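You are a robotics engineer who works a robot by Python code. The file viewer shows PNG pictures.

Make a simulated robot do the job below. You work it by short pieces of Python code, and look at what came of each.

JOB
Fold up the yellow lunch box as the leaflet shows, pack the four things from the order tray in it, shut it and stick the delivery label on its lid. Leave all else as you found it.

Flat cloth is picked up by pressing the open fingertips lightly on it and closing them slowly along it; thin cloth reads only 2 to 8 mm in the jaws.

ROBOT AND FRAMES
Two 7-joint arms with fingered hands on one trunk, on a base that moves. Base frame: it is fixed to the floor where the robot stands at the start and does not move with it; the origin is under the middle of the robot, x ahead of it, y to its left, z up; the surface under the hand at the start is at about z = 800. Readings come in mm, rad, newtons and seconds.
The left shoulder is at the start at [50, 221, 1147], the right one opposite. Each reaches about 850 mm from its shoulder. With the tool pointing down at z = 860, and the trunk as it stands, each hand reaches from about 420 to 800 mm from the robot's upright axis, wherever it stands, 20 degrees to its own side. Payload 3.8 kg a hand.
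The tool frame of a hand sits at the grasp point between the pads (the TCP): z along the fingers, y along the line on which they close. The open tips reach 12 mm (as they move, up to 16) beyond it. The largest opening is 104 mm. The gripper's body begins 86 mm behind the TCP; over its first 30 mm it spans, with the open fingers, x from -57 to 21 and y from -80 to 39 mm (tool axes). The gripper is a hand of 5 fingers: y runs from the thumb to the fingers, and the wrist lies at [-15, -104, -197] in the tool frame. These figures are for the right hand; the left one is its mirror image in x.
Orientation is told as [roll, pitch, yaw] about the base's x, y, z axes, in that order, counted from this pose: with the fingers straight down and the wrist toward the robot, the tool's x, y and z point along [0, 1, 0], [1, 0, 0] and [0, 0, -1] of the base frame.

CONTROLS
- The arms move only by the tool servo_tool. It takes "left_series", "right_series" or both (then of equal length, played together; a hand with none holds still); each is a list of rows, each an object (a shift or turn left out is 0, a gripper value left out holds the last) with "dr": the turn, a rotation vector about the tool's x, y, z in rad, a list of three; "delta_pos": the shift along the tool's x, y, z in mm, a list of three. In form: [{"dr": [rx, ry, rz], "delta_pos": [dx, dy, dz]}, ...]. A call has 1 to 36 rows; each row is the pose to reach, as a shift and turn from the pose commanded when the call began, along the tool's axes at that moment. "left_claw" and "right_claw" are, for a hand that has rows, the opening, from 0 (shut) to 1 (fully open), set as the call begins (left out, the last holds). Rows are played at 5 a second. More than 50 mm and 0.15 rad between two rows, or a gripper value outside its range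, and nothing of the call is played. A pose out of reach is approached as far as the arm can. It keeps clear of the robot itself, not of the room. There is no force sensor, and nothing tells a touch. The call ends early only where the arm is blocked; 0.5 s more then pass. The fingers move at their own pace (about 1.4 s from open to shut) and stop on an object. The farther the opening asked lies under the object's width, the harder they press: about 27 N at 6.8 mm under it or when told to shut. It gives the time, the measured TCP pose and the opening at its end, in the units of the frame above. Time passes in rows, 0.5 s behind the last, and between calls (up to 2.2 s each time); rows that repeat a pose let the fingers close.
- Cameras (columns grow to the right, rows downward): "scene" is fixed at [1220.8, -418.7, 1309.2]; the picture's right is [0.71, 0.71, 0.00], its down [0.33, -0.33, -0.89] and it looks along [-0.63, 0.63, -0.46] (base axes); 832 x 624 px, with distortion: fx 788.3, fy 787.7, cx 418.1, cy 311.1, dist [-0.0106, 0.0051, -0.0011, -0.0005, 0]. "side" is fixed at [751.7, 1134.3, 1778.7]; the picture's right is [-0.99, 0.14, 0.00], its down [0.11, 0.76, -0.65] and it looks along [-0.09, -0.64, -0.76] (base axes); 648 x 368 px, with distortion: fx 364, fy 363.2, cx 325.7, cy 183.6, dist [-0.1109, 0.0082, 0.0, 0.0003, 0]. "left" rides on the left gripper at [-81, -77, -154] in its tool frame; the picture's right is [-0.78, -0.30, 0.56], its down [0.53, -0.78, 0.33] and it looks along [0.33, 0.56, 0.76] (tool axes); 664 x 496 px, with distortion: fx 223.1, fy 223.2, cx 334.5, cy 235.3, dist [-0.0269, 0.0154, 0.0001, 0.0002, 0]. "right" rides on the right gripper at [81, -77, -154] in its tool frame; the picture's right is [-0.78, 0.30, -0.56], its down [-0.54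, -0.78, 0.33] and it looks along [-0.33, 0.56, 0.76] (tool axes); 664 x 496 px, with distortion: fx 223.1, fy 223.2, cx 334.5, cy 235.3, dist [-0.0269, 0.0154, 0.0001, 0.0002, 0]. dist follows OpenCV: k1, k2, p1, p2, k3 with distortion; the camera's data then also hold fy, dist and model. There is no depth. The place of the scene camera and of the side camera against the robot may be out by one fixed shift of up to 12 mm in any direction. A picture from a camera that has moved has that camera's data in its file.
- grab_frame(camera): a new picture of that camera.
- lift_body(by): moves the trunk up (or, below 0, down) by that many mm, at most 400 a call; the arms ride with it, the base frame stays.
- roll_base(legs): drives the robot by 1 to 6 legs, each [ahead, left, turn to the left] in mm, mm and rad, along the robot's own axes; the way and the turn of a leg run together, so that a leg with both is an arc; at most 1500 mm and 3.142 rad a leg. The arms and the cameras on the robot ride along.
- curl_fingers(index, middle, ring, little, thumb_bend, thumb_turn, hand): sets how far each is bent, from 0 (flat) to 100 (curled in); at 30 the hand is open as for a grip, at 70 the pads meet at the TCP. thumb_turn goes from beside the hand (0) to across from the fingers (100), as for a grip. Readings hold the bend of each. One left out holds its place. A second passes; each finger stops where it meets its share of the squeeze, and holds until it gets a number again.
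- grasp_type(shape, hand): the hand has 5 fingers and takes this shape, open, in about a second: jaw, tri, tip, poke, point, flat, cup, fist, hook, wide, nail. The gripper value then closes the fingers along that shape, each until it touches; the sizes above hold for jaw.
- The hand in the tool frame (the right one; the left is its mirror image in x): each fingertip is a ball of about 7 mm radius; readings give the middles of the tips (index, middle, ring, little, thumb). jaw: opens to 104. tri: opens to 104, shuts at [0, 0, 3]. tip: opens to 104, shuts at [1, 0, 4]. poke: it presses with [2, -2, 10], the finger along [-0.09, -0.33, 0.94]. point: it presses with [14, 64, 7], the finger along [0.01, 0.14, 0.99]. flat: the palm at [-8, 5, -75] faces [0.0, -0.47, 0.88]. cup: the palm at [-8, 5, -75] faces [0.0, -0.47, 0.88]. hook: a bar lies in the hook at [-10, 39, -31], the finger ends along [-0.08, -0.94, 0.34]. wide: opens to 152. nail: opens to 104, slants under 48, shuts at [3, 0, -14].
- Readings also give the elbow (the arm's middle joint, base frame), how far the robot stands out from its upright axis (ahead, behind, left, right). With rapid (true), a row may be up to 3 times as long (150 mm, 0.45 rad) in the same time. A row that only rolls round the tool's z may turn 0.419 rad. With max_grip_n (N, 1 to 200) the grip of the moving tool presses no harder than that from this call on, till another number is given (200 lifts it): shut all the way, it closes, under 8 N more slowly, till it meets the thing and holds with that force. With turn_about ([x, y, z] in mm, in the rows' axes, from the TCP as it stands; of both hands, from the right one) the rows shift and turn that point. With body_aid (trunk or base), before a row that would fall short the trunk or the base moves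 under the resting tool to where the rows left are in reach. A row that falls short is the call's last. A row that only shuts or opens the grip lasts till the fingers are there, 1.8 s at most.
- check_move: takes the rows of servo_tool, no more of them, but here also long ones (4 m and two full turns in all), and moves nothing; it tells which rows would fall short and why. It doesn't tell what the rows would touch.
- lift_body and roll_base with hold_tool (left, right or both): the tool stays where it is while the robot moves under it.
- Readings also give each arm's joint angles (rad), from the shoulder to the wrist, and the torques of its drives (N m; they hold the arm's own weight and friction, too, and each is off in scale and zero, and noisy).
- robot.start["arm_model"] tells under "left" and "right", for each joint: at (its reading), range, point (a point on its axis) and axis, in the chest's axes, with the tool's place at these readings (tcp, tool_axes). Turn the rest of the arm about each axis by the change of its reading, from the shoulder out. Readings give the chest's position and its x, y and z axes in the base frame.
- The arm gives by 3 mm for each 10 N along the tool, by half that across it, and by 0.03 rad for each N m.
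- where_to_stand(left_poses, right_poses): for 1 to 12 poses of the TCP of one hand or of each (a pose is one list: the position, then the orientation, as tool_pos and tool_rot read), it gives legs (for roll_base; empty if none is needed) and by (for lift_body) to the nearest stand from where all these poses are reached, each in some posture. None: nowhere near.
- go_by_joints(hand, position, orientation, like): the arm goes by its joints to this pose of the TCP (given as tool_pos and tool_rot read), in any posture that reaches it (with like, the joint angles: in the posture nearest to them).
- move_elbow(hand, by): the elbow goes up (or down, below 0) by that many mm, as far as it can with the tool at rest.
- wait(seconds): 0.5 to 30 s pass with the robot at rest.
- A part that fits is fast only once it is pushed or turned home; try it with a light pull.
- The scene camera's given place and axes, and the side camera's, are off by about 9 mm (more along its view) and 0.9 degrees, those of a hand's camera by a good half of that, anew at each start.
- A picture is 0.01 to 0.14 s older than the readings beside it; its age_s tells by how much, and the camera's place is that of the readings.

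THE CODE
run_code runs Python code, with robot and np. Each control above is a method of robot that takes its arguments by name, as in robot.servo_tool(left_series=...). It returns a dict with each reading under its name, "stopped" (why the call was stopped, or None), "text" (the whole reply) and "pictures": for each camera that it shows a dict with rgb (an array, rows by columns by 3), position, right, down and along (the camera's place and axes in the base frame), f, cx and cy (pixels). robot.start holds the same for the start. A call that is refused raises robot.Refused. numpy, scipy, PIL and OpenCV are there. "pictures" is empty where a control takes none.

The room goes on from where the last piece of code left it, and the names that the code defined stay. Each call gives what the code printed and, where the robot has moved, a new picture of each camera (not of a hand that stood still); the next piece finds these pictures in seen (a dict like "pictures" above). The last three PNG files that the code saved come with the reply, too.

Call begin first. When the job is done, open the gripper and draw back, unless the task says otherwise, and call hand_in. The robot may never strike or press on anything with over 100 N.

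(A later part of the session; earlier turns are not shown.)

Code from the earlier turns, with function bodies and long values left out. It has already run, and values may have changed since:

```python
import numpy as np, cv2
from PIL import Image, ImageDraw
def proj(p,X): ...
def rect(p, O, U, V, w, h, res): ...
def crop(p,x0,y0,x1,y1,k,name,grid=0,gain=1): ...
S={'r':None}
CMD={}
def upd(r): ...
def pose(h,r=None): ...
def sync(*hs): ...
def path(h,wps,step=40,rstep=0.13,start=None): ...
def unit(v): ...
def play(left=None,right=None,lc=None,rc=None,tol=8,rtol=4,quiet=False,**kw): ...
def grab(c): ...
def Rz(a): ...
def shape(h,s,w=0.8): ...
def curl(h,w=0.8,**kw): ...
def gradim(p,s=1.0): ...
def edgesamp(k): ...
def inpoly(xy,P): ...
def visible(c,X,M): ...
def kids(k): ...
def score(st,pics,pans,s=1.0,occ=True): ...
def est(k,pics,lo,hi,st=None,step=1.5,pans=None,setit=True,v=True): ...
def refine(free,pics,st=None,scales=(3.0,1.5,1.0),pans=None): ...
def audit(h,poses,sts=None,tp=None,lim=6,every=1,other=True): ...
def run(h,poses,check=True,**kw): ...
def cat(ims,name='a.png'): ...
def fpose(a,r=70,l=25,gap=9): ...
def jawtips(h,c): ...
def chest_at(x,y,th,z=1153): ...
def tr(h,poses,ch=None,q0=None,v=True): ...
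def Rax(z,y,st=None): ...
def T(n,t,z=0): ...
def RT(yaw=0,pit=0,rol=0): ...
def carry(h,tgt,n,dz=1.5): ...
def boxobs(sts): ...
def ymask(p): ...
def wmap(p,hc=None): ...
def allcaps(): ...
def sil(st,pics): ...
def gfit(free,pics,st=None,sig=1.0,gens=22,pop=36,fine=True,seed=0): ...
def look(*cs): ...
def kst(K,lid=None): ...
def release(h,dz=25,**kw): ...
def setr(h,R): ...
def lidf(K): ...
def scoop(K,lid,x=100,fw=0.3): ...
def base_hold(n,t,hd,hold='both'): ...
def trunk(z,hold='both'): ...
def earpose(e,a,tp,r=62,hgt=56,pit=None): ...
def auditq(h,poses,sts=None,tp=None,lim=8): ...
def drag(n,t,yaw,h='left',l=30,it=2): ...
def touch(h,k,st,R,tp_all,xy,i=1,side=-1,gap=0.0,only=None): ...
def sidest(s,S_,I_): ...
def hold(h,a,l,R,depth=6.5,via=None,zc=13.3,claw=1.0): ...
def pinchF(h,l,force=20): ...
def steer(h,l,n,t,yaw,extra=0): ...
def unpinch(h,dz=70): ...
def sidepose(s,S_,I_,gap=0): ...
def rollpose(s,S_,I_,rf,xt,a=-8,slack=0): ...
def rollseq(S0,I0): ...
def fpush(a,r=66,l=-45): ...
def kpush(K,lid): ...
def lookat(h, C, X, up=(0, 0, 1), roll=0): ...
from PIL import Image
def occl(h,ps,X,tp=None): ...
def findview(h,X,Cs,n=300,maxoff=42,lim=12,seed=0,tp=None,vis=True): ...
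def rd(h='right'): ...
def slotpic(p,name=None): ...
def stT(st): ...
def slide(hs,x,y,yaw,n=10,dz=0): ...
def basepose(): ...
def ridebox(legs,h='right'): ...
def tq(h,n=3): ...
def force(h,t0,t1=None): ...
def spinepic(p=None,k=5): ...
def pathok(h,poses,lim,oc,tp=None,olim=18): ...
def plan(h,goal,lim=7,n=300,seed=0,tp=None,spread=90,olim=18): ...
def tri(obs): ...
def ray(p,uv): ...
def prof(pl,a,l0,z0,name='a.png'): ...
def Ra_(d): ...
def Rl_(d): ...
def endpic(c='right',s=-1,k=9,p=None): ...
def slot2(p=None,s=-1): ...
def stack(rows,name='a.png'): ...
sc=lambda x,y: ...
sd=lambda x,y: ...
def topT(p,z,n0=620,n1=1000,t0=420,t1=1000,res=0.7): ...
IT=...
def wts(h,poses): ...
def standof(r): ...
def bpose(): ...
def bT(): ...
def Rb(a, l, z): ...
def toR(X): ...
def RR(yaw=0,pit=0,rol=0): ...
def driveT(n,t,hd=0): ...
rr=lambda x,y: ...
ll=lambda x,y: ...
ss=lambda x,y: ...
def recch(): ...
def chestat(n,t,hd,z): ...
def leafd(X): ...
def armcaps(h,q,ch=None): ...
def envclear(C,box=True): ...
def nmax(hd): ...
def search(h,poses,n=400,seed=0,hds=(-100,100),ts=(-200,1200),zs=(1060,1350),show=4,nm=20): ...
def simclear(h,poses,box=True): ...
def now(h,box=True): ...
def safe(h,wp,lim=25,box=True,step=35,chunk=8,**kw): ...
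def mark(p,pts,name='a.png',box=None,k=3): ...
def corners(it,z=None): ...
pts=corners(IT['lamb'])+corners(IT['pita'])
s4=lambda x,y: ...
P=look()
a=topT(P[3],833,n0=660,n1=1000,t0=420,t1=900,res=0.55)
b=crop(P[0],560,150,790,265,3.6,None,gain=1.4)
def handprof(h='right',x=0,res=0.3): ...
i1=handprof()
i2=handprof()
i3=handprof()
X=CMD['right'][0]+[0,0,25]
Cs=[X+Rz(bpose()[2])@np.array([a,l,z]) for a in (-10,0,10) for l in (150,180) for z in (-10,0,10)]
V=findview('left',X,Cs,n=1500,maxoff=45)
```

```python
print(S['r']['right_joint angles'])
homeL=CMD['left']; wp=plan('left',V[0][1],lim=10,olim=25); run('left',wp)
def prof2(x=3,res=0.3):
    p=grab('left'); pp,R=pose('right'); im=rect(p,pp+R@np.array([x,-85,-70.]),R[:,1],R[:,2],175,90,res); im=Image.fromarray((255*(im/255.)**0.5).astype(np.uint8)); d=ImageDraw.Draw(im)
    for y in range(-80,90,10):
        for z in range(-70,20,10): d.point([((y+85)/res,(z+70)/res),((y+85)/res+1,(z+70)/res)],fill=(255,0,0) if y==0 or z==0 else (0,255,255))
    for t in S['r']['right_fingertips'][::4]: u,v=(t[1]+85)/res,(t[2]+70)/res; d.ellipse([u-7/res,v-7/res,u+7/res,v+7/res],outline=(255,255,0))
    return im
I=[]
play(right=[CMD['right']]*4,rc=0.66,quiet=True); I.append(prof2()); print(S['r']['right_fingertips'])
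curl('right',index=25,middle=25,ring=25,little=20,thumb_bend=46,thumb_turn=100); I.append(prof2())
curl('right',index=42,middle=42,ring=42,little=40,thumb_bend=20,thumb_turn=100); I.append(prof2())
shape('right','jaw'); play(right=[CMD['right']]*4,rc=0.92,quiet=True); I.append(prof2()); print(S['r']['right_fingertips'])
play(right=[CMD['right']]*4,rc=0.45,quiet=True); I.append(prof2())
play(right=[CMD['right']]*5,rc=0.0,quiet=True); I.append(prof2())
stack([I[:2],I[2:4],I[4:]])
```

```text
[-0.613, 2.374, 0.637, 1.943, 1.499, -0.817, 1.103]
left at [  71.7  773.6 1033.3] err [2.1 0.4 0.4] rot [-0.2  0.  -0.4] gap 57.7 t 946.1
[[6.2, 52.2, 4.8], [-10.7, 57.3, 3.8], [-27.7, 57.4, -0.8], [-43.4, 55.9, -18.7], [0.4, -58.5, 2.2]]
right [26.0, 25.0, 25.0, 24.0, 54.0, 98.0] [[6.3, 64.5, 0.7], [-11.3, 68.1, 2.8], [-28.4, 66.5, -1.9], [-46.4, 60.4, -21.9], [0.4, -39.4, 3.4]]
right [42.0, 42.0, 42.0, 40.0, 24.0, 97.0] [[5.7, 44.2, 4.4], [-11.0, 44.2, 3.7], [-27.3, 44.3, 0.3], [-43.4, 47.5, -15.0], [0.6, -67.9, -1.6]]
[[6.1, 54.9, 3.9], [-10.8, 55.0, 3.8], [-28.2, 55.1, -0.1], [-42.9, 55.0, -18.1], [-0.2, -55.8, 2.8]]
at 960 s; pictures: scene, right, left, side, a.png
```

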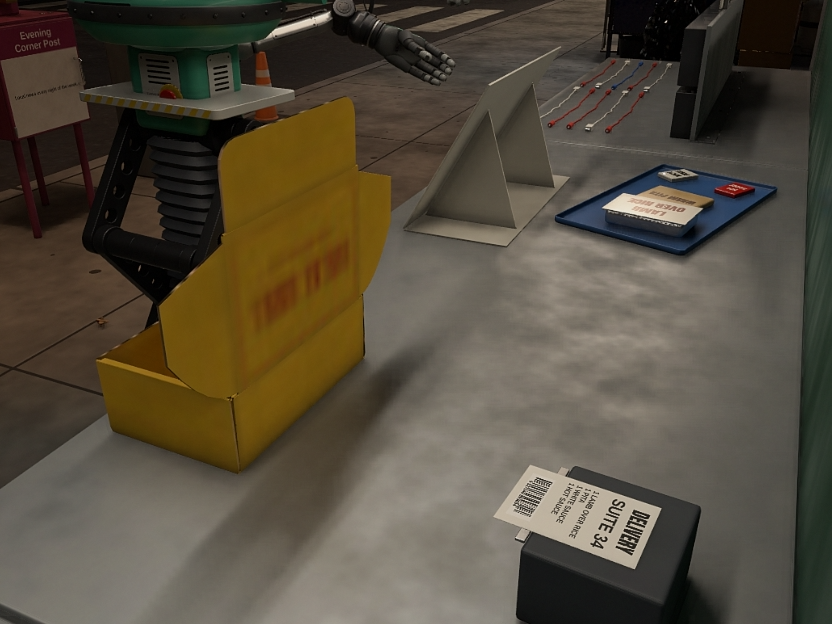

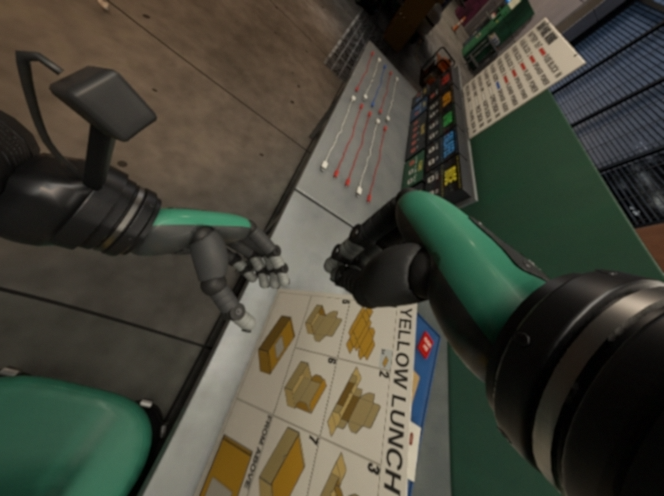

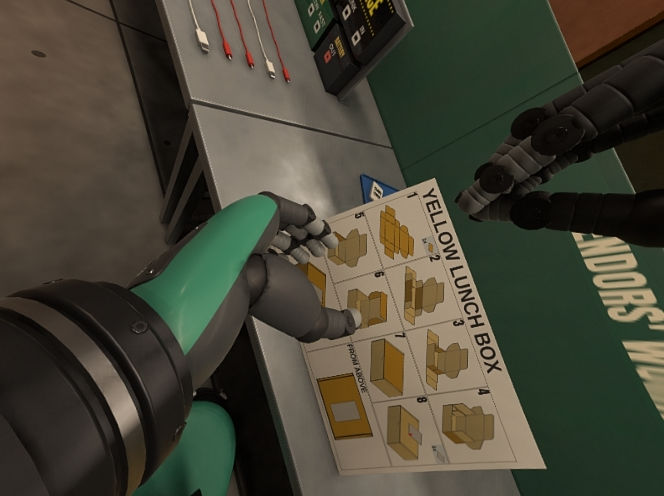

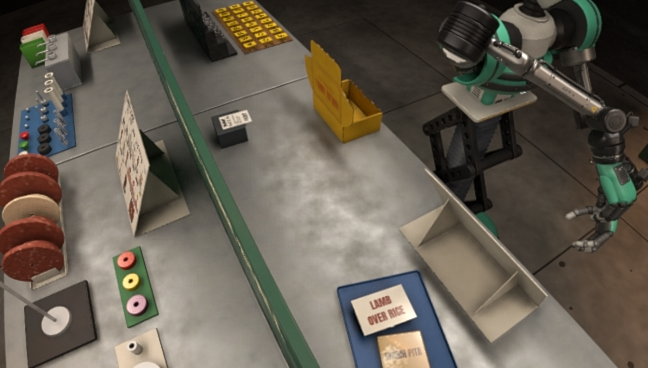

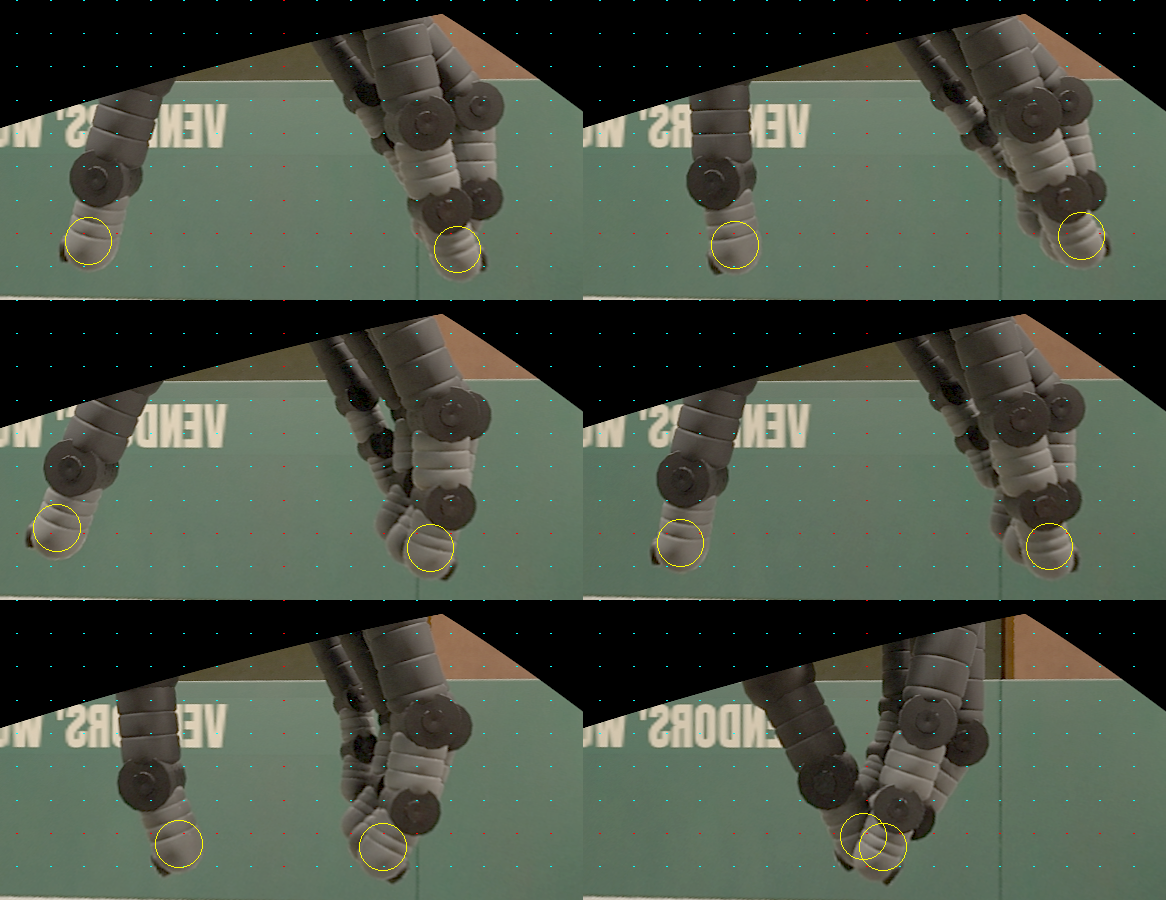

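```python
run('left',[homeL]); shape('right','wide'); play(right=[CMD['right']]*2,rc=0.8,quiet=True)
safe('right',[(T(700,590,360),RT(78)),(T(810,560,300),RT(80)),(T(812,558,150),RT(80))])
R=RT(80); c=T(*IT['lamb']['c'],0)+R@np.array([5,2,0])
safe('right',[(c+[0,0,50],R)]); safe('right',[(c+[0,0,28],R)],step=8)
play(right=[CMD['right']]*6,rc=0.0,max_grip_n=10); print(S['r']['right_fingertips'],S['r']['right_bend'])
def lidinhand(p=None):
    p=p or grab('right'); g=cv2.cvtColor(p['rgb'],cv2.COLOR_RGB2GRAY); return p,g
p0,g0=lidinhand()
def track(g0,g1,pts):
    a=np.array(pts,np.float32).reshape(-1,1,2); b,st,_=cv2.calcOpticalFlowPyrLK(g0,g1,a,None,winSize=(21,21),maxLevel=2); return (b-a).reshape(-1,2)
cs=corners(IT['lamb']); ctr=np.mean(cs,0); tp=[proj(p0,ctr+R@np.array(d)) for d in ([30,-20,0],[40,20,0],[15,15,0])]
play(right=path('right',[(c+[0,0,37],R)],3),quiet=True)
for i in range(4):
    p1,g1=lidinhand(); print(S['r']['t'],track(g0,g1,tp).round(2).tolist(),S['r']['right_fingertips']); upd(robot.wait(seconds=2.5))
cat([crop(p1,200,150,440,390,3,None,gain=1.3),crop(grab('scene'),580,140,740,260,5,None,gain=1.4)])
```

```text
left at [-291.8  576.7 1122.1] err [ 3.1 -0.6  0.6] rot [ 0.1  0.1 -0.2] gap 57.7 t 963.0
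right T [813.2 559.9 948.9] elbow [ 604.1  196.6 1130.5] {'leaf': (97, 'fore'), 'table': (211, 'palm'), 'wall': (194, 'little3'), 'printer': (524, 'elbow'), 'box': (126, 'elbow')}
right T [811.3 562.9 849.4] elbow [ 585.3  219.6 1104.5] {'leaf': (56, 'fore'), 'table': (111, 'palm'), 'wall': (196, 'little3'), 'printer': (541, 'elbow'), 'box': (143, 'shoulder2')}
right T [811.1 559.9 827. ] elbow [ 580.7  228.1 1096.5] {'leaf': (49, 'fore'), 'table': (89, 'palm'), 'wall': (196, 'little3'), 'printer': (547, 'elbow'), 'box': (144, 'shoulder2')}
right at [555.1 817.7 830. ] err [0.5 1.7 2. ] rot [-0.3  0.1 -0.1] gap 96.9 t 976.5
[[6.3, 56.1, 3.6], [-10.8, 49.0, 4.1], [-26.8, 51.8, 0.5], [-43.0, 47.4, -14.2], [1.5, -58.6, 2.6]] [31.0, 38.0, 36.0, 40.0, 31.0, 97.0]
977.6 [[-4.570000171661377, 3.509999990463257], [-2.700000047683716, 3.1600000858306885], [-2.9200000762939453, 3.450000047683716]] [[5.7, 53.8, 4.1], [-11.8, 46.9, 4.2], [-28.0, 51.2, 0.3], [-43.0, 47.4, -14.2], [0.0, -59.0, 2.0]]
980.1 [[-6.039999961853027, 4.820000171661377], [-3.450000047683716, 4.309999942779541], [-3.7899999618530273, 4.610000133514404]] [[5.9, 52.8, 4.1], [-11.8, 47.1, 4.6], [-28.1, 48.6, 0.4], [-43.0, 47.4, -14.2], [0.9, -57.9, 2.2]]
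982.6 [[-6.130000114440918, 5.25], [-3.5999999046325684, 4.679999828338623], [-3.930000066757202, 4.829999923706055]] [[5.9, 54.0, 3.9], [-11.8, 47.1, 4.6], [-28.0, 49.2, 1.4], [-43.0, 47.4, -14.2], [0.9, -57.9, 2.2]]
985.1 [[-6.239999771118164, 5.199999809265137], [-3.640000104904175, 4.659999847412109], [-3.9800000190734863, 4.840000152587891]] [[5.9, 54.0, 3.9], [-11.8, 47.1, 4.6], [-28.0, 49.2, 1.4], [-43.0, 47.4, -14.2], [0.9, -57.9, 2.2]]
at 988 s; pictures: scene, right, left, side, a.png
```

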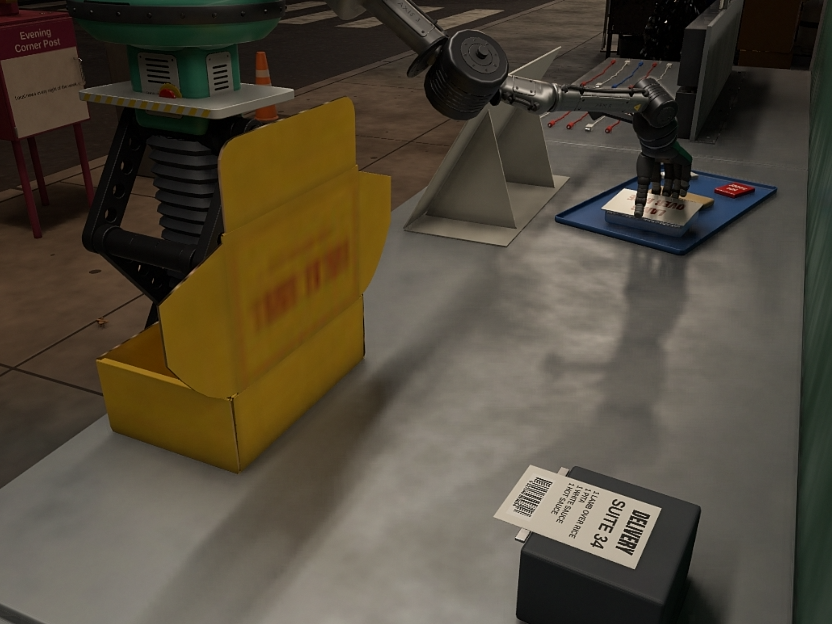

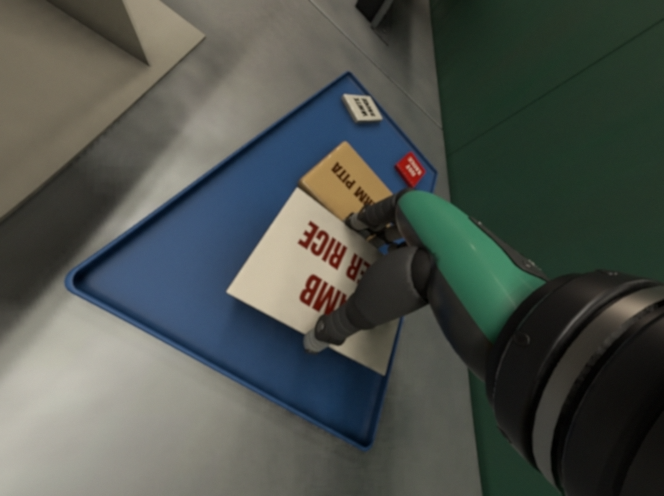

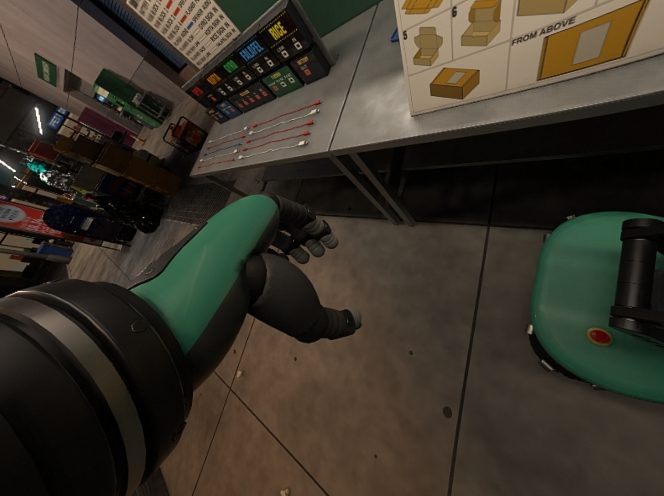

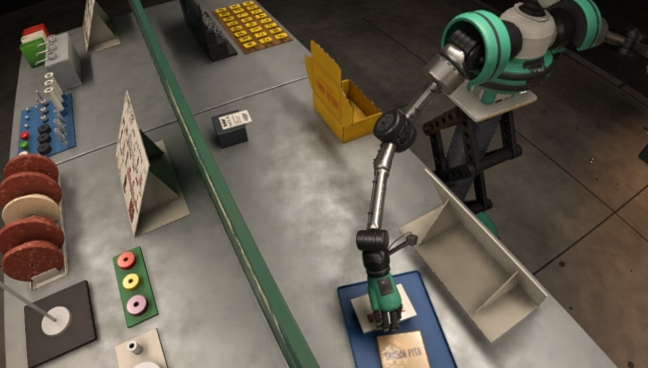

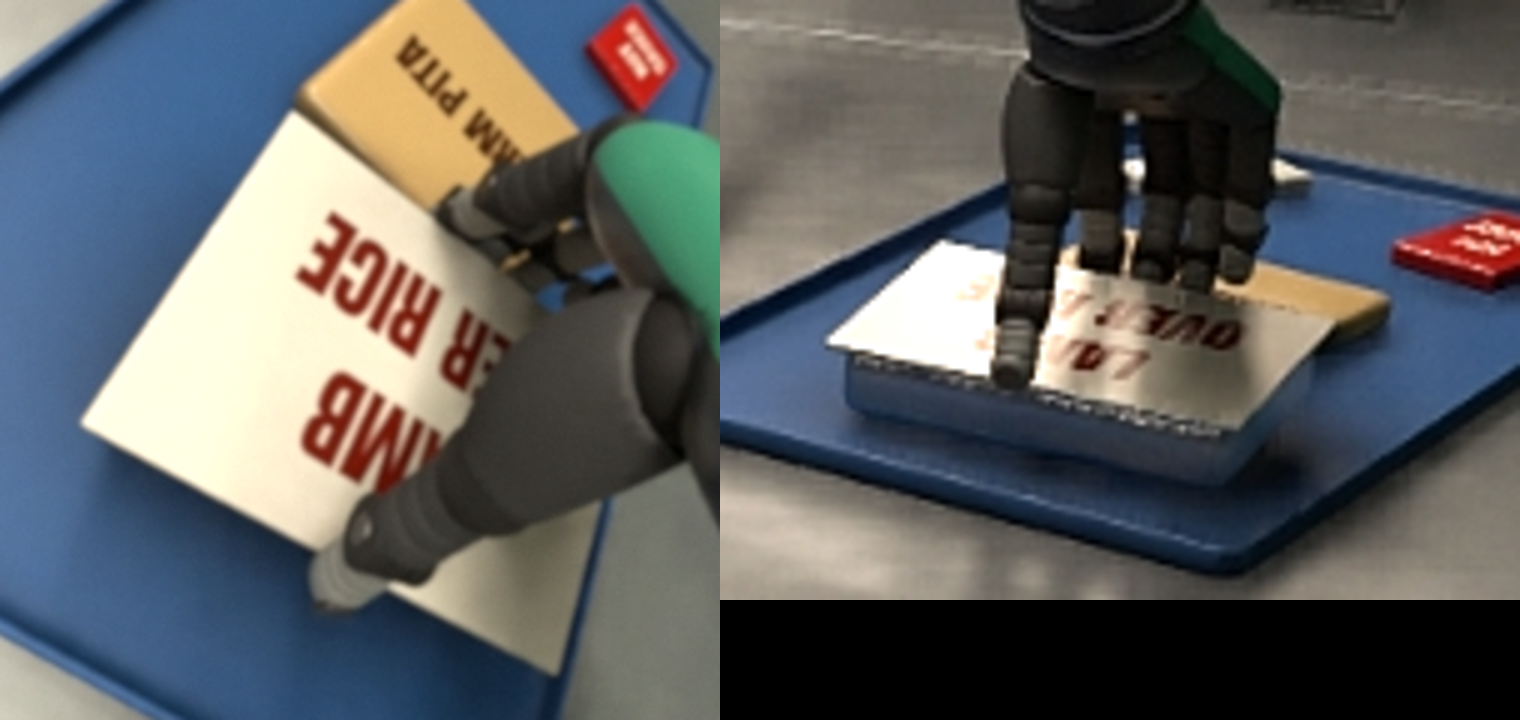

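```python
play(right=path('right',[(c+[0,0,31],R),(c+[0,0,31]-15*R[:,1],R),(c+[0,0,28]-15*R[:,1],R)],3),quiet=True)
play(right=[CMD['right']]*4,rc=0.9,max_grip_n=200,quiet=True)
safe('right',[(CMD['right'][0]+[0,0,70],R)],step=15)
def fitrect(it,pics,keys=('n','t','ang'),v=True):
    # edge fit of the top face
    def sc(x):
        d=dict(it,c=(x[0],x[1]),ang=x[2],top=x[3],L=x[4],W=x[5]); C=np.array(corners(d)); tot=0
        X=np.vstack([A+(np.arange(12)[:,None]+.5)/12*(Bb-A) for A,Bb in zip(C,np.roll(C,-1,0))]); D=np.repeat([unit(Bb-A) for A,Bb in zip(C,np.roll(C,-1,0))],12,0)
        for p in pics:
            gx,gy=gradim(p,sc.s); uv=proj(p,X); dd=proj(p,X+D)-uv; dd/=np.linalg.norm(dd,axis=1)[:,None]+1e-9; u=uv.astype(np.float32)[None]
            ax=cv2.remap(gx,u[...,0],u[...,1],cv2.INTER_LINEAR)[0]; ay=cv2.remap(gy,u[...,0],u[...,1],cv2.INTER_LINEAR)[0]
            gn=np.linalg.norm(ax*-dd[:,1:2]+ay*dd[:,0:1],axis=1); gt=np.linalg.norm(ax*dd[:,0:1]+ay*dd[:,1:2],axis=1); w=np.maximum(gn-1.5*gt,0); tot+=(w/(w+25)).sum()
        return tot
    x=np.array([*it['c'],it['ang'],it['top'],it['L'],it['W']],float); idx=[['n','t','ang','top','L','W'].index(k) for k in keys]; rng=np.random.default_rng(0)
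    for s,sg in ((3.0,6),(2.0,3),(1.2,1.5),(1.0,0.6)):
        sc.s=s; best=sc(x)
        for k in range(250):
            y=x.copy(); y[idx]+=rng.normal(0,sg,len(idx))*(rng.random(len(idx))<0.6)*np.array([1,1,0.7,0.3,0.4,0.4])[idx]; b=sc(y)
            if b>best: best,x=b,y
    it.update(c=(round(x[0],1),round(x[1],1)),ang=round(x[2],1),top=round(x[3],1),L=round(x[4],1),W=round(x[5],1))
    if v: print(it,'score',round(best,1))
IT['lamb']['c']=(813,539); P=look(); fitrect(IT['lamb'],[P[3],P[0],P[1]])
pts=corners(IT['lamb']); cat([mark(P[3],pts,None,k=2.5),mark(P[0],pts,None,k=3.5)])
```

```text
right at [556.8 804.7 841.6] err [-0.7  3.4 13.6] rot [-0.6 -0.4 -0.2] gap 89.1 t 989.6
Traceback (most recent call last):
  File "code154", line 1, in <module>
    play(right=path('right',[(c+[0,0,31],R),(c+[0,0,31]-15*R[:,1],R),(c+[0,0,28]-15*R[:,1],R)],3),quiet=True)
    ~~~~^^^^^^^^^^^^^^^^^^^^^^^^^^^^^^^^^^^^^^^^^^^^^^^^^^^^^^^^^^^^^^^^^^^^^^^^^^^^^^^^^^^^^^^^^^^^^^^^^^^^^
Short: fell short / stopped; CMD resynced
at 990 s; pictures: scene, right, side
```

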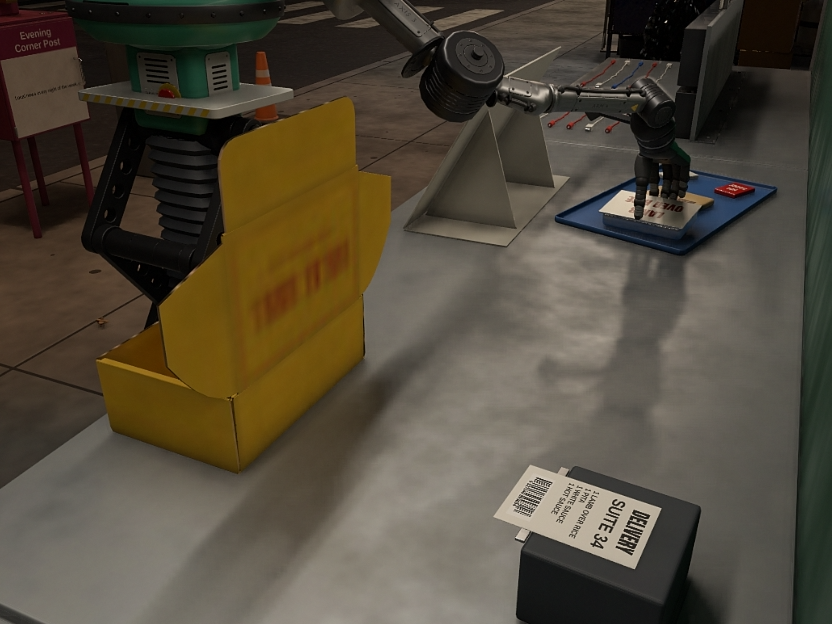

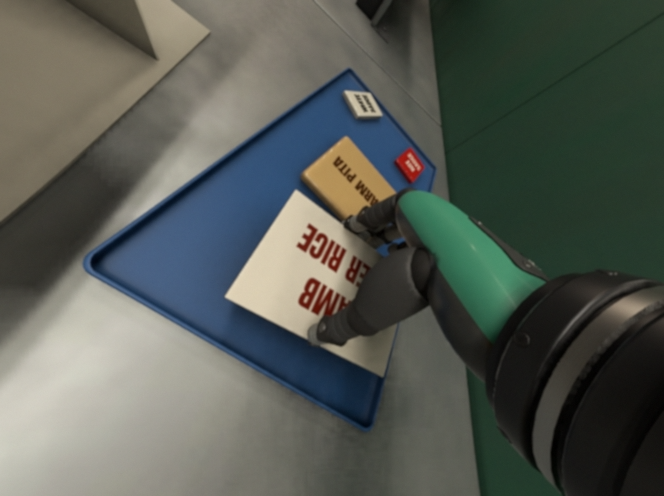

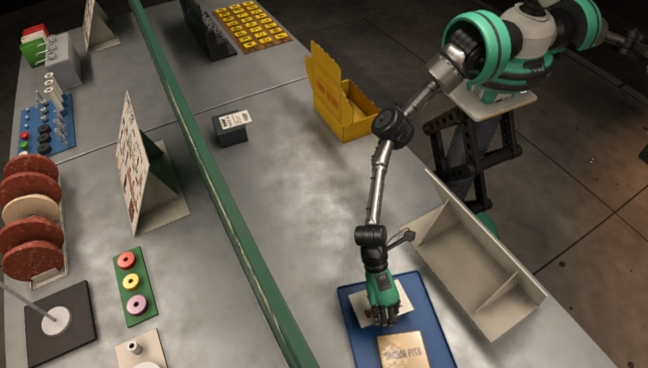

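```python
p,R=CMD['right']
play(right=[(p+[0,0,6],R),(p+[0,0,11],R)],tol=25,quiet=True)
play(right=[CMD['right']]*4,rc=0.9,max_grip_n=200,tol=25,quiet=True)
play(right=path('right',[(p+[0,0,85],R)],15),tol=25); sync('right')
def fitrect(it,pics,keys=('n','t','ang'),v=True):
    def sc(x):
        d=dict(it,c=(x[0],x[1]),ang=x[2],top=x[3],L=x[4],W=x[5]); C=np.array(corners(d)); tot=0
        X=np.vstack([A+(np.arange(12)[:,None]+.5)/12*(Bb-A) for A,Bb in zip(C,np.roll(C,-1,0))]); D=np.repeat([unit(Bb-A) for A,Bb in zip(C,np.roll(C,-1,0))],12,0)
        for p in pics:
            gx,gy=gradim(p,sc.s); uv=proj(p,X); dd=proj(p,X+D)-uv; dd/=np.linalg.norm(dd,axis=1)[:,None]+1e-9; u=uv.astype(np.float32)[None]
            ax=cv2.remap(gx,u[...,0],u[...,1],cv2.INTER_LINEAR)[0]; ay=cv2.remap(gy,u[...,0],u[...,1],cv2.INTER_LINEAR)[0]
            gn=np.linalg.norm(ax*-dd[:,1:2]+ay*dd[:,0:1],axis=1); gt=np.linalg.norm(ax*dd[:,0:1]+ay*dd[:,1:2],axis=1); w=np.maximum(gn-1.5*gt,0); tot+=(w/(w+25)).sum()
        return tot
    x=np.array([*it['c'],it['ang'],it['top'],it['L'],it['W']],float); idx=[['n','t','ang','top','L','W'].index(k) for k in keys]; rng=np.random.default_rng(0)
    for s,sg in ((3.0,6),(2.0,3),(1.2,1.5),(1.0,0.6)):
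        sc.s=s; best=sc(x)
        for k in range(250):
            y=x.copy(); y[idx]+=rng.normal(0,sg,len(idx))*(rng.random(len(idx))<0.6)*np.array([1,1,0.7,0.3,0.4,0.4])[idx]; b=sc(y)
            if b>best: best,x=b,y
    it.update(c=(float(round(x[0],1)),float(round(x[1],1))),ang=float(round(x[2],1)),top=float(round(x[3],1)),L=float(round(x[4],1)),W=float(round(x[5],1)))
    if v: print(it,'score',round(best,1))
IT['lamb']['c']=(813,539); P=look(); fitrect(IT['lamb'],[P[3],P[0],P[1]],keys=('n','t','ang','L','W'))
pts=corners(IT['lamb']); cat([mark(P[3],pts,None,k=2.5),mark(P[0],pts,None,k=3.5)])
```

```text
right at [558.8 801.8 914.3] err [  2.   -2.9 -12.3] rot [0.5 0.3 0.2] gap 137.6 t 993.7
{'c': (814.4, 538.0), 'ang': -12.0, 'L': 149.4, 'W': 100.2, 'top': 833.0} score 67.2
at 994 s; pictures: scene, right, side, a.png
```

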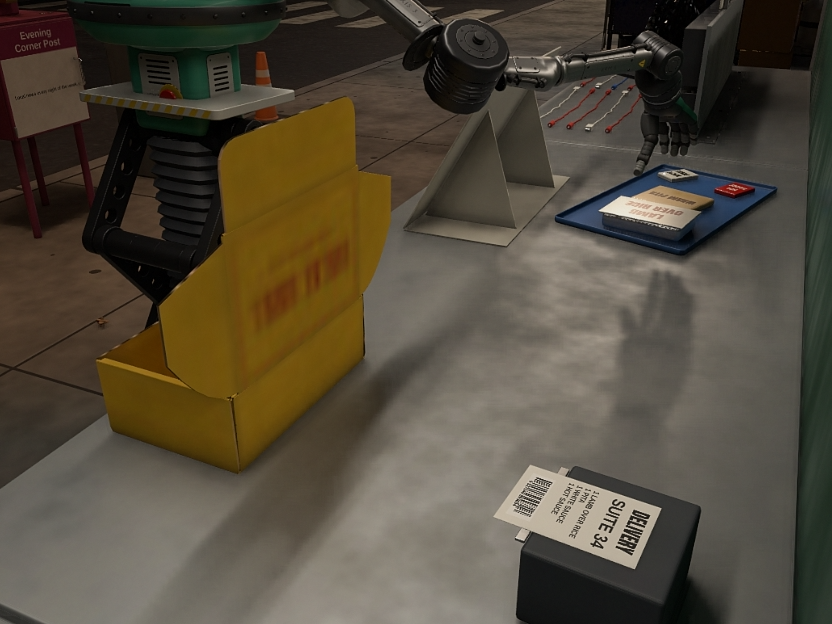

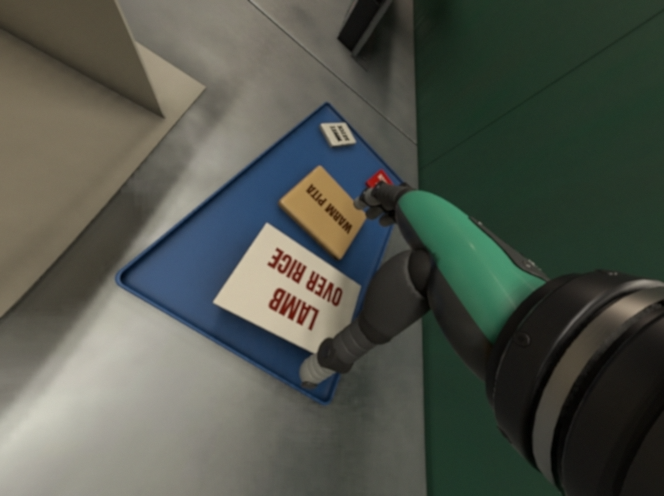

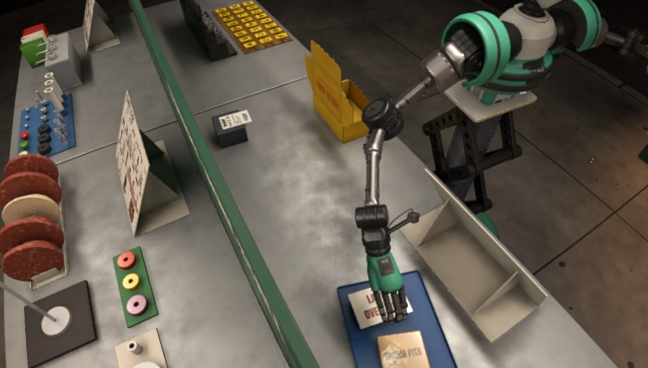

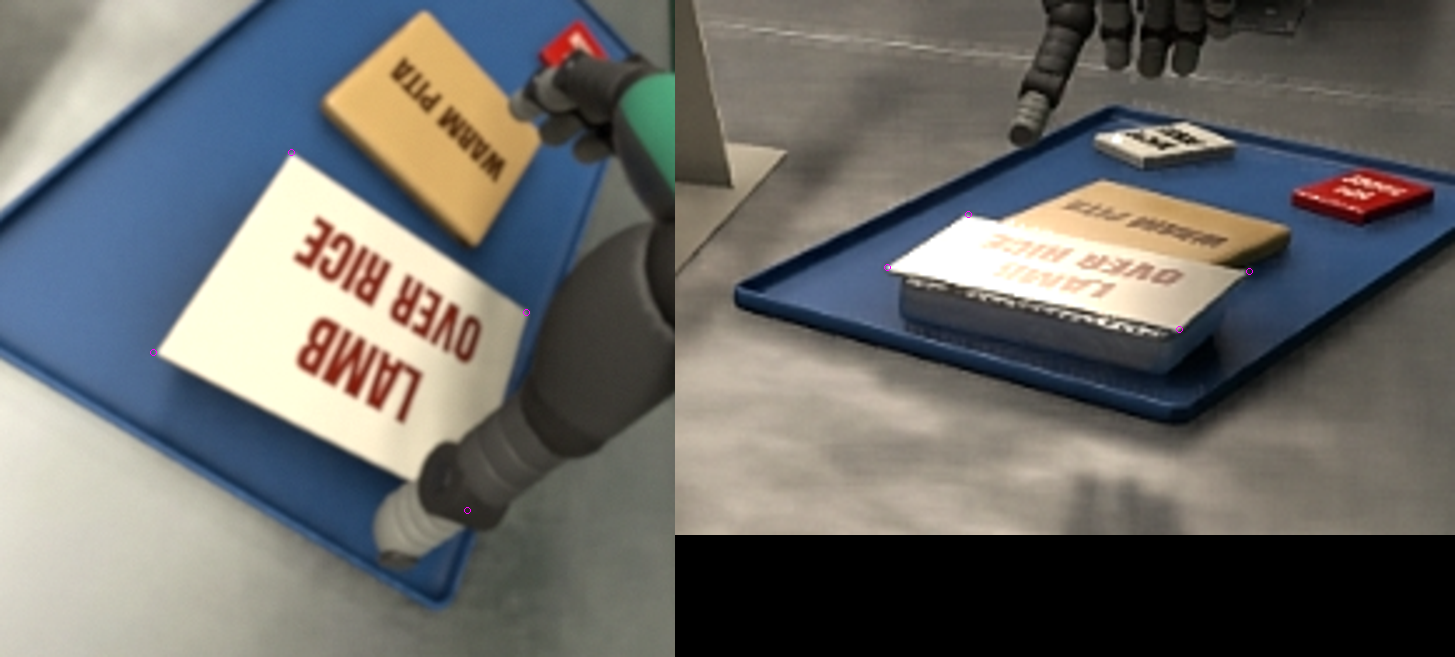

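```python
curl('right',index=6,middle=15,ring=15,little=0,thumb_bend=30,thumb_turn=100)
R=RT(86); c=T(*IT['lamb']['c'],0)+R@np.array([9.5,-7,0])
safe('right',[(c+[0,0,50],R)]); safe('right',[(c+[0,0,25.5],R)],step=8)
curl('right',w=1.5,middle=70,ring=70,thumb_bend=70); rd()
def creep(c,R,z,n=3,it='lamb'):
    p0,g0=lidinhand(); ctr=np.mean(corners(IT[it]),0); tp=[proj(p0,ctr+R@np.array(d)) for d in ([30,-20,0],[40,20,0],[15,15,0])]
    play(right=path('right',[(c+[0,0,z],R)],3),quiet=True,tol=20)
    for i in range(n):
        p1,g1=lidinhand(); print(S['r']['t'],track(g0,g1,tp).astype(float).round(1).tolist(),np.array(S['r']['right_fingertips'])[:,1]); upd(robot.wait(seconds=2))
    cat([crop(p1,200,150,440,390,2.5,None,gain=1.3),crop(grab('scene'),580,140,740,260,5,None,gain=1.4)])
creep(c,R,36)
```

```text
right [6.0, 15.0, 15.0, 0.0, 31.0, 99.0] [[9.2, 89.9, -18.5], [-11.0, 83.8, -3.1], [-31.2, 80.2, -9.5], [-53.7, 76.8, -37.4], [0.5, -60.1, 1.9]]
right T [802.5 530.6 848.9] elbow [ 585.5  193.9 1102.6] {'leaf': (75, 'fore'), 'table': (111, 'palm'), 'wall': (196, 'wristj'), 'printer': (519, 'elbow'), 'box': (121, 'elbow')}
right T [802.7 530.5 825.3] elbow [ 585.1  201.  1095.6] {'leaf': (67, 'fore'), 'table': (87, 'palm'), 'wall': (195, 'wristj'), 'printer': (527, 'elbow'), 'box': (131, 'elbow')}
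right [6.0, 36.0, 39.0, 0.0, 0.0, 94.0] [[9.2, 89.9, -18.5], [-11.2, 51.1, 6.0], [-30.5, 45.6, 3.1], [-53.7, 76.8, -37.4], [8.9, -55.9, 2.8]]
right cmd [298.7 735.9  25.5] at [296.8 734.   25.2] gap 133.1 bend [6.0, 36.0, 39.0, 0.0, 0.0, 94.0] tips l [824.3 784.6 778.5 809.4 678.3] z [42.7 18.6 21.5 61.6 23. ]
1001.7 [[-4.7, 2.7], [-2.9, 2.1], [-2.8, 1.7]] [ 89.9  50.9  45.4  76.8 -54.7]
1003.7 [[-4.8, 2.7], [-2.9, 2.2], [-2.8, 1.8]] [ 89.9  49.3  45.4  76.8 -54.7]
1005.7 [[-4.8, 2.8], [-2.9, 2.2], [-2.8, 1.8]] [ 89.9  49.3  45.4  76.8 -54.7]
at 1008 s; pictures: scene, right, side, a.png
```

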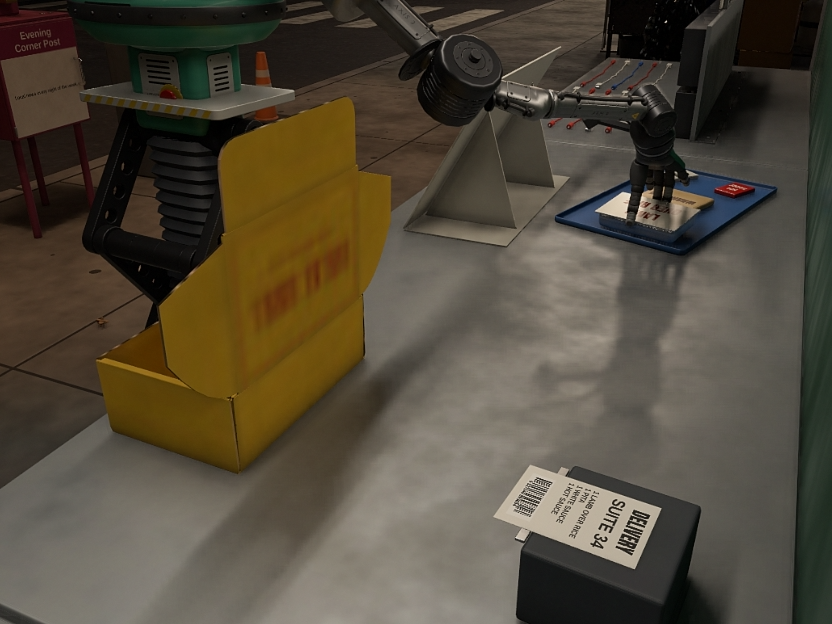

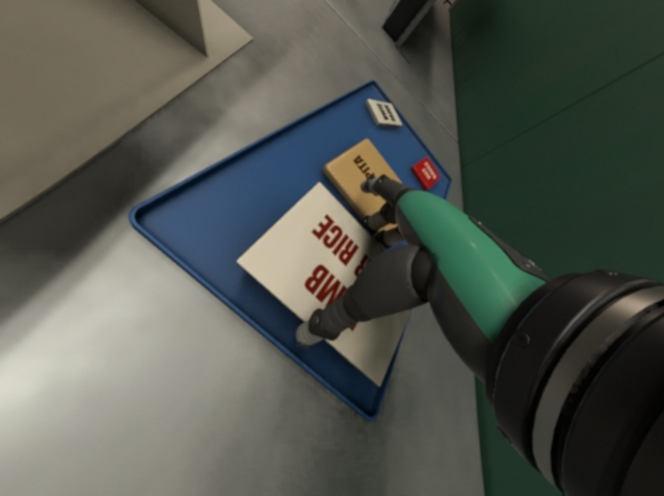

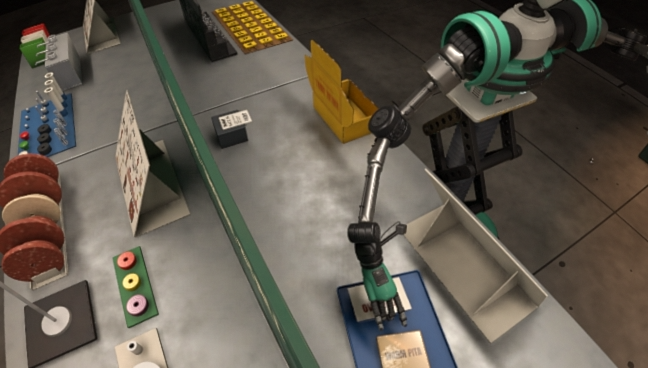

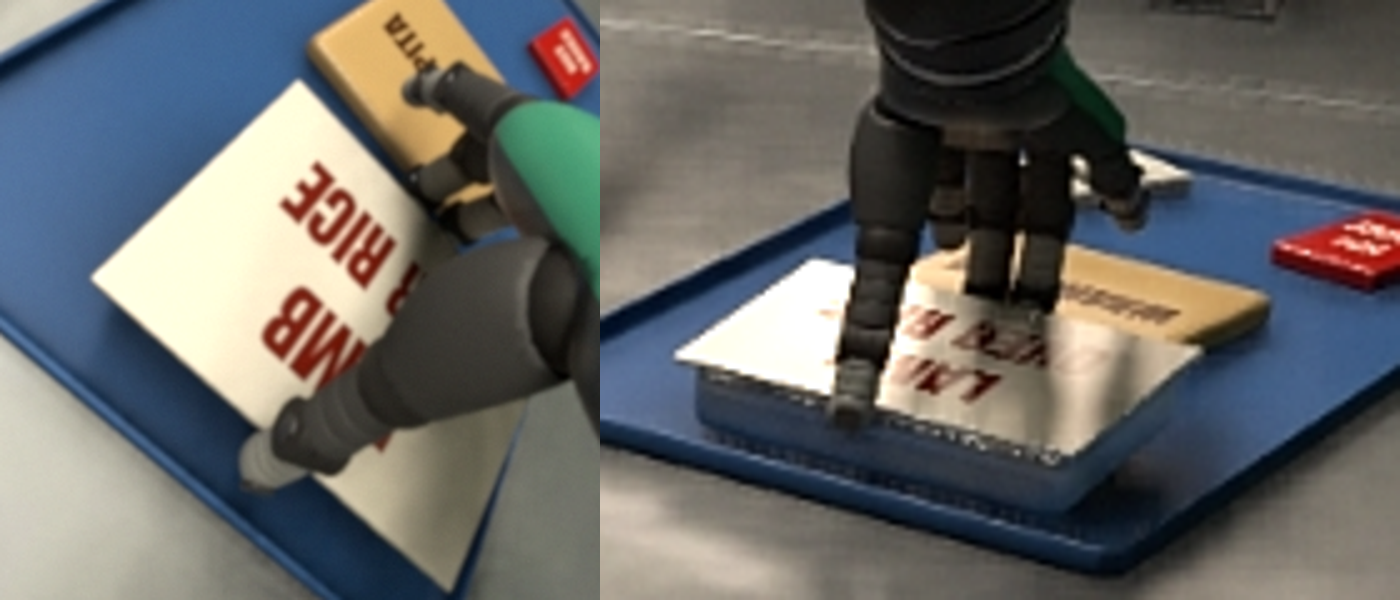

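```python
creep(c,R,41,n=2)
```

```text
1008.6 [[-8.4, 8.7], [-5.8, 7.8], [-5.9, 7.8]] [ 89.9  45.   39.   76.8 -43.9]
1010.6 [[-12.2, 16.6], [-10.3, 13.9], [-9.5, 13.8]] [ 89.9  38.3  33.5  76.8 -50.1]
at 1013 s; pictures: scene, right, side, a.png
```

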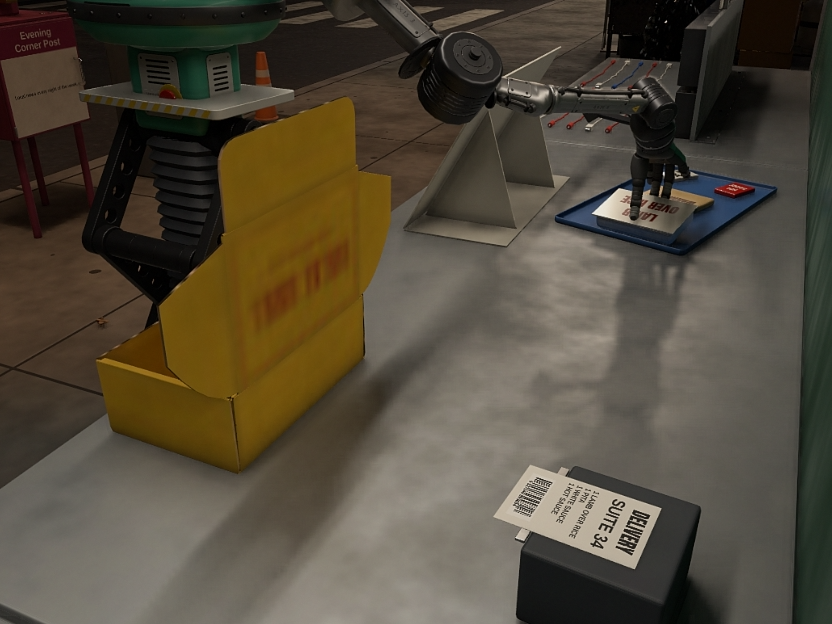

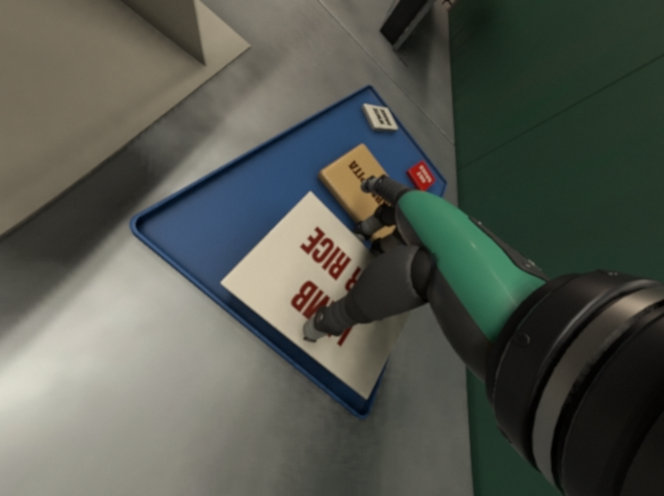

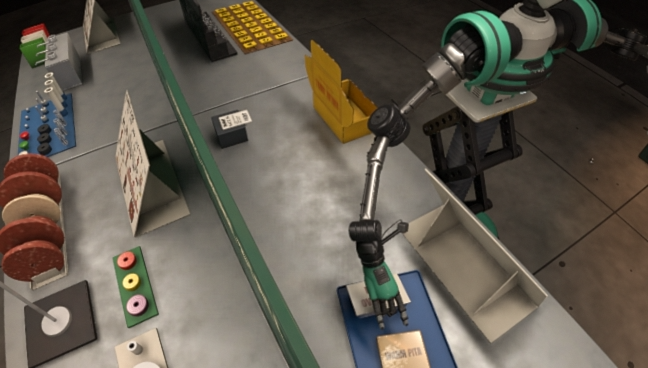

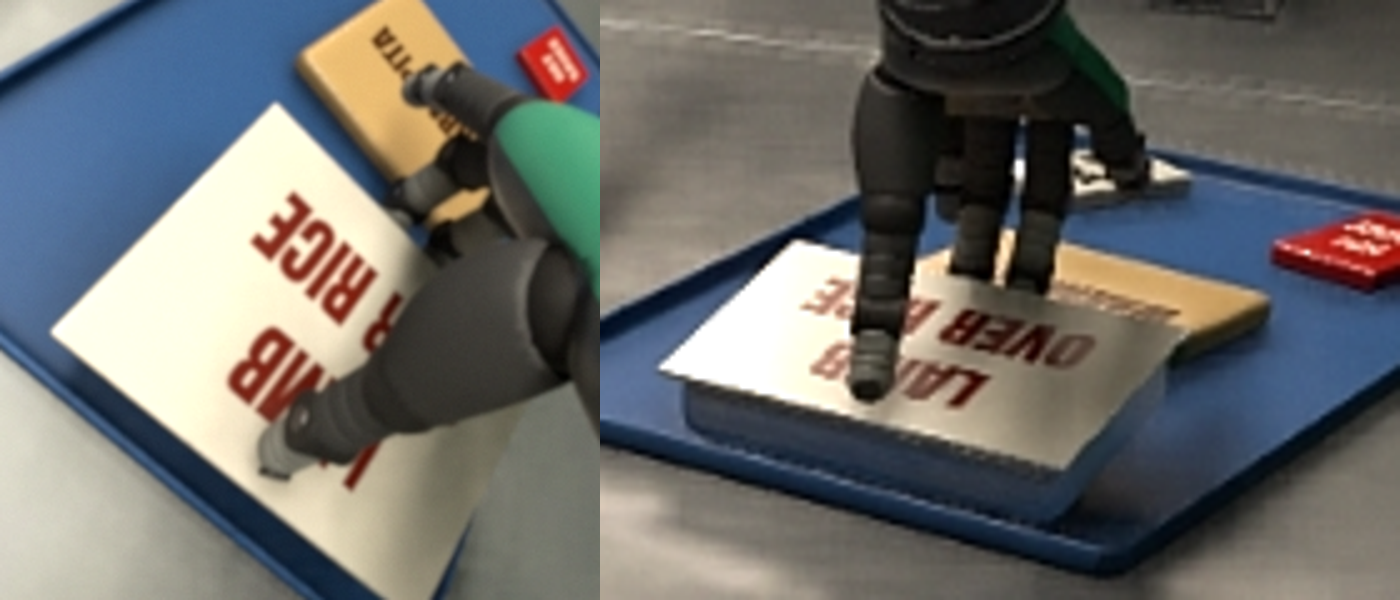

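```python
curl('right',w=0.8,thumb_bend=2,middle=47,ring=48)
play(right=path('right',[(c+[0,0,29],R)],3),quiet=True,tol=20)
curl('right',w=1.0,middle=18,ring=18)
safe('right',[(c+[0,0,100],R)],step=15); sync('right')
IT['lamb']['c']=(810,520); P=look(); fitrect(IT['lamb'],[P[3],P[0],P[1]])
pts=corners(IT['lamb']); cat([mark(P[3],pts,None,k=2.5),mark(P[0],pts,None,k=3.5)])
crop(P[0],590,185,710,250,12,'b.png',gain=1.8,grid=10)
```

```text
right [6.0, 46.0, 48.0, 0.0, 6.0, 99.0] [[9.2, 89.9, -18.5], [-12.2, 37.8, 3.3], [-27.6, 36.6, 1.3], [-53.7, 76.8, -37.4], [-1.1, -74.9, -4.9]]
right [6.0, 18.0, 18.0, 0.0, 6.0, 100.0] [[9.2, 89.9, -18.5], [-11.5, 78.9, -1.4], [-29.9, 75.8, -7.4], [-53.7, 76.8, -37.4], [-0.5, -78.1, -7.0]]
right T [803.1 530.4 899.2] elbow [ 594.6  182.3 1114.9] {'leaf': (92, 'fore'), 'table': (161, 'palm'), 'wall': (195, 'wristj'), 'printer': (509, 'elbow'), 'box': (107, 'elbow')}
{'c': (808.1, 510.4), 'ang': -14.6, 'L': 149.4, 'W': 100.2, 'top': 833.0} score 63.5
at 1020 s; pictures: scene, right, side, a.png, b.png
```

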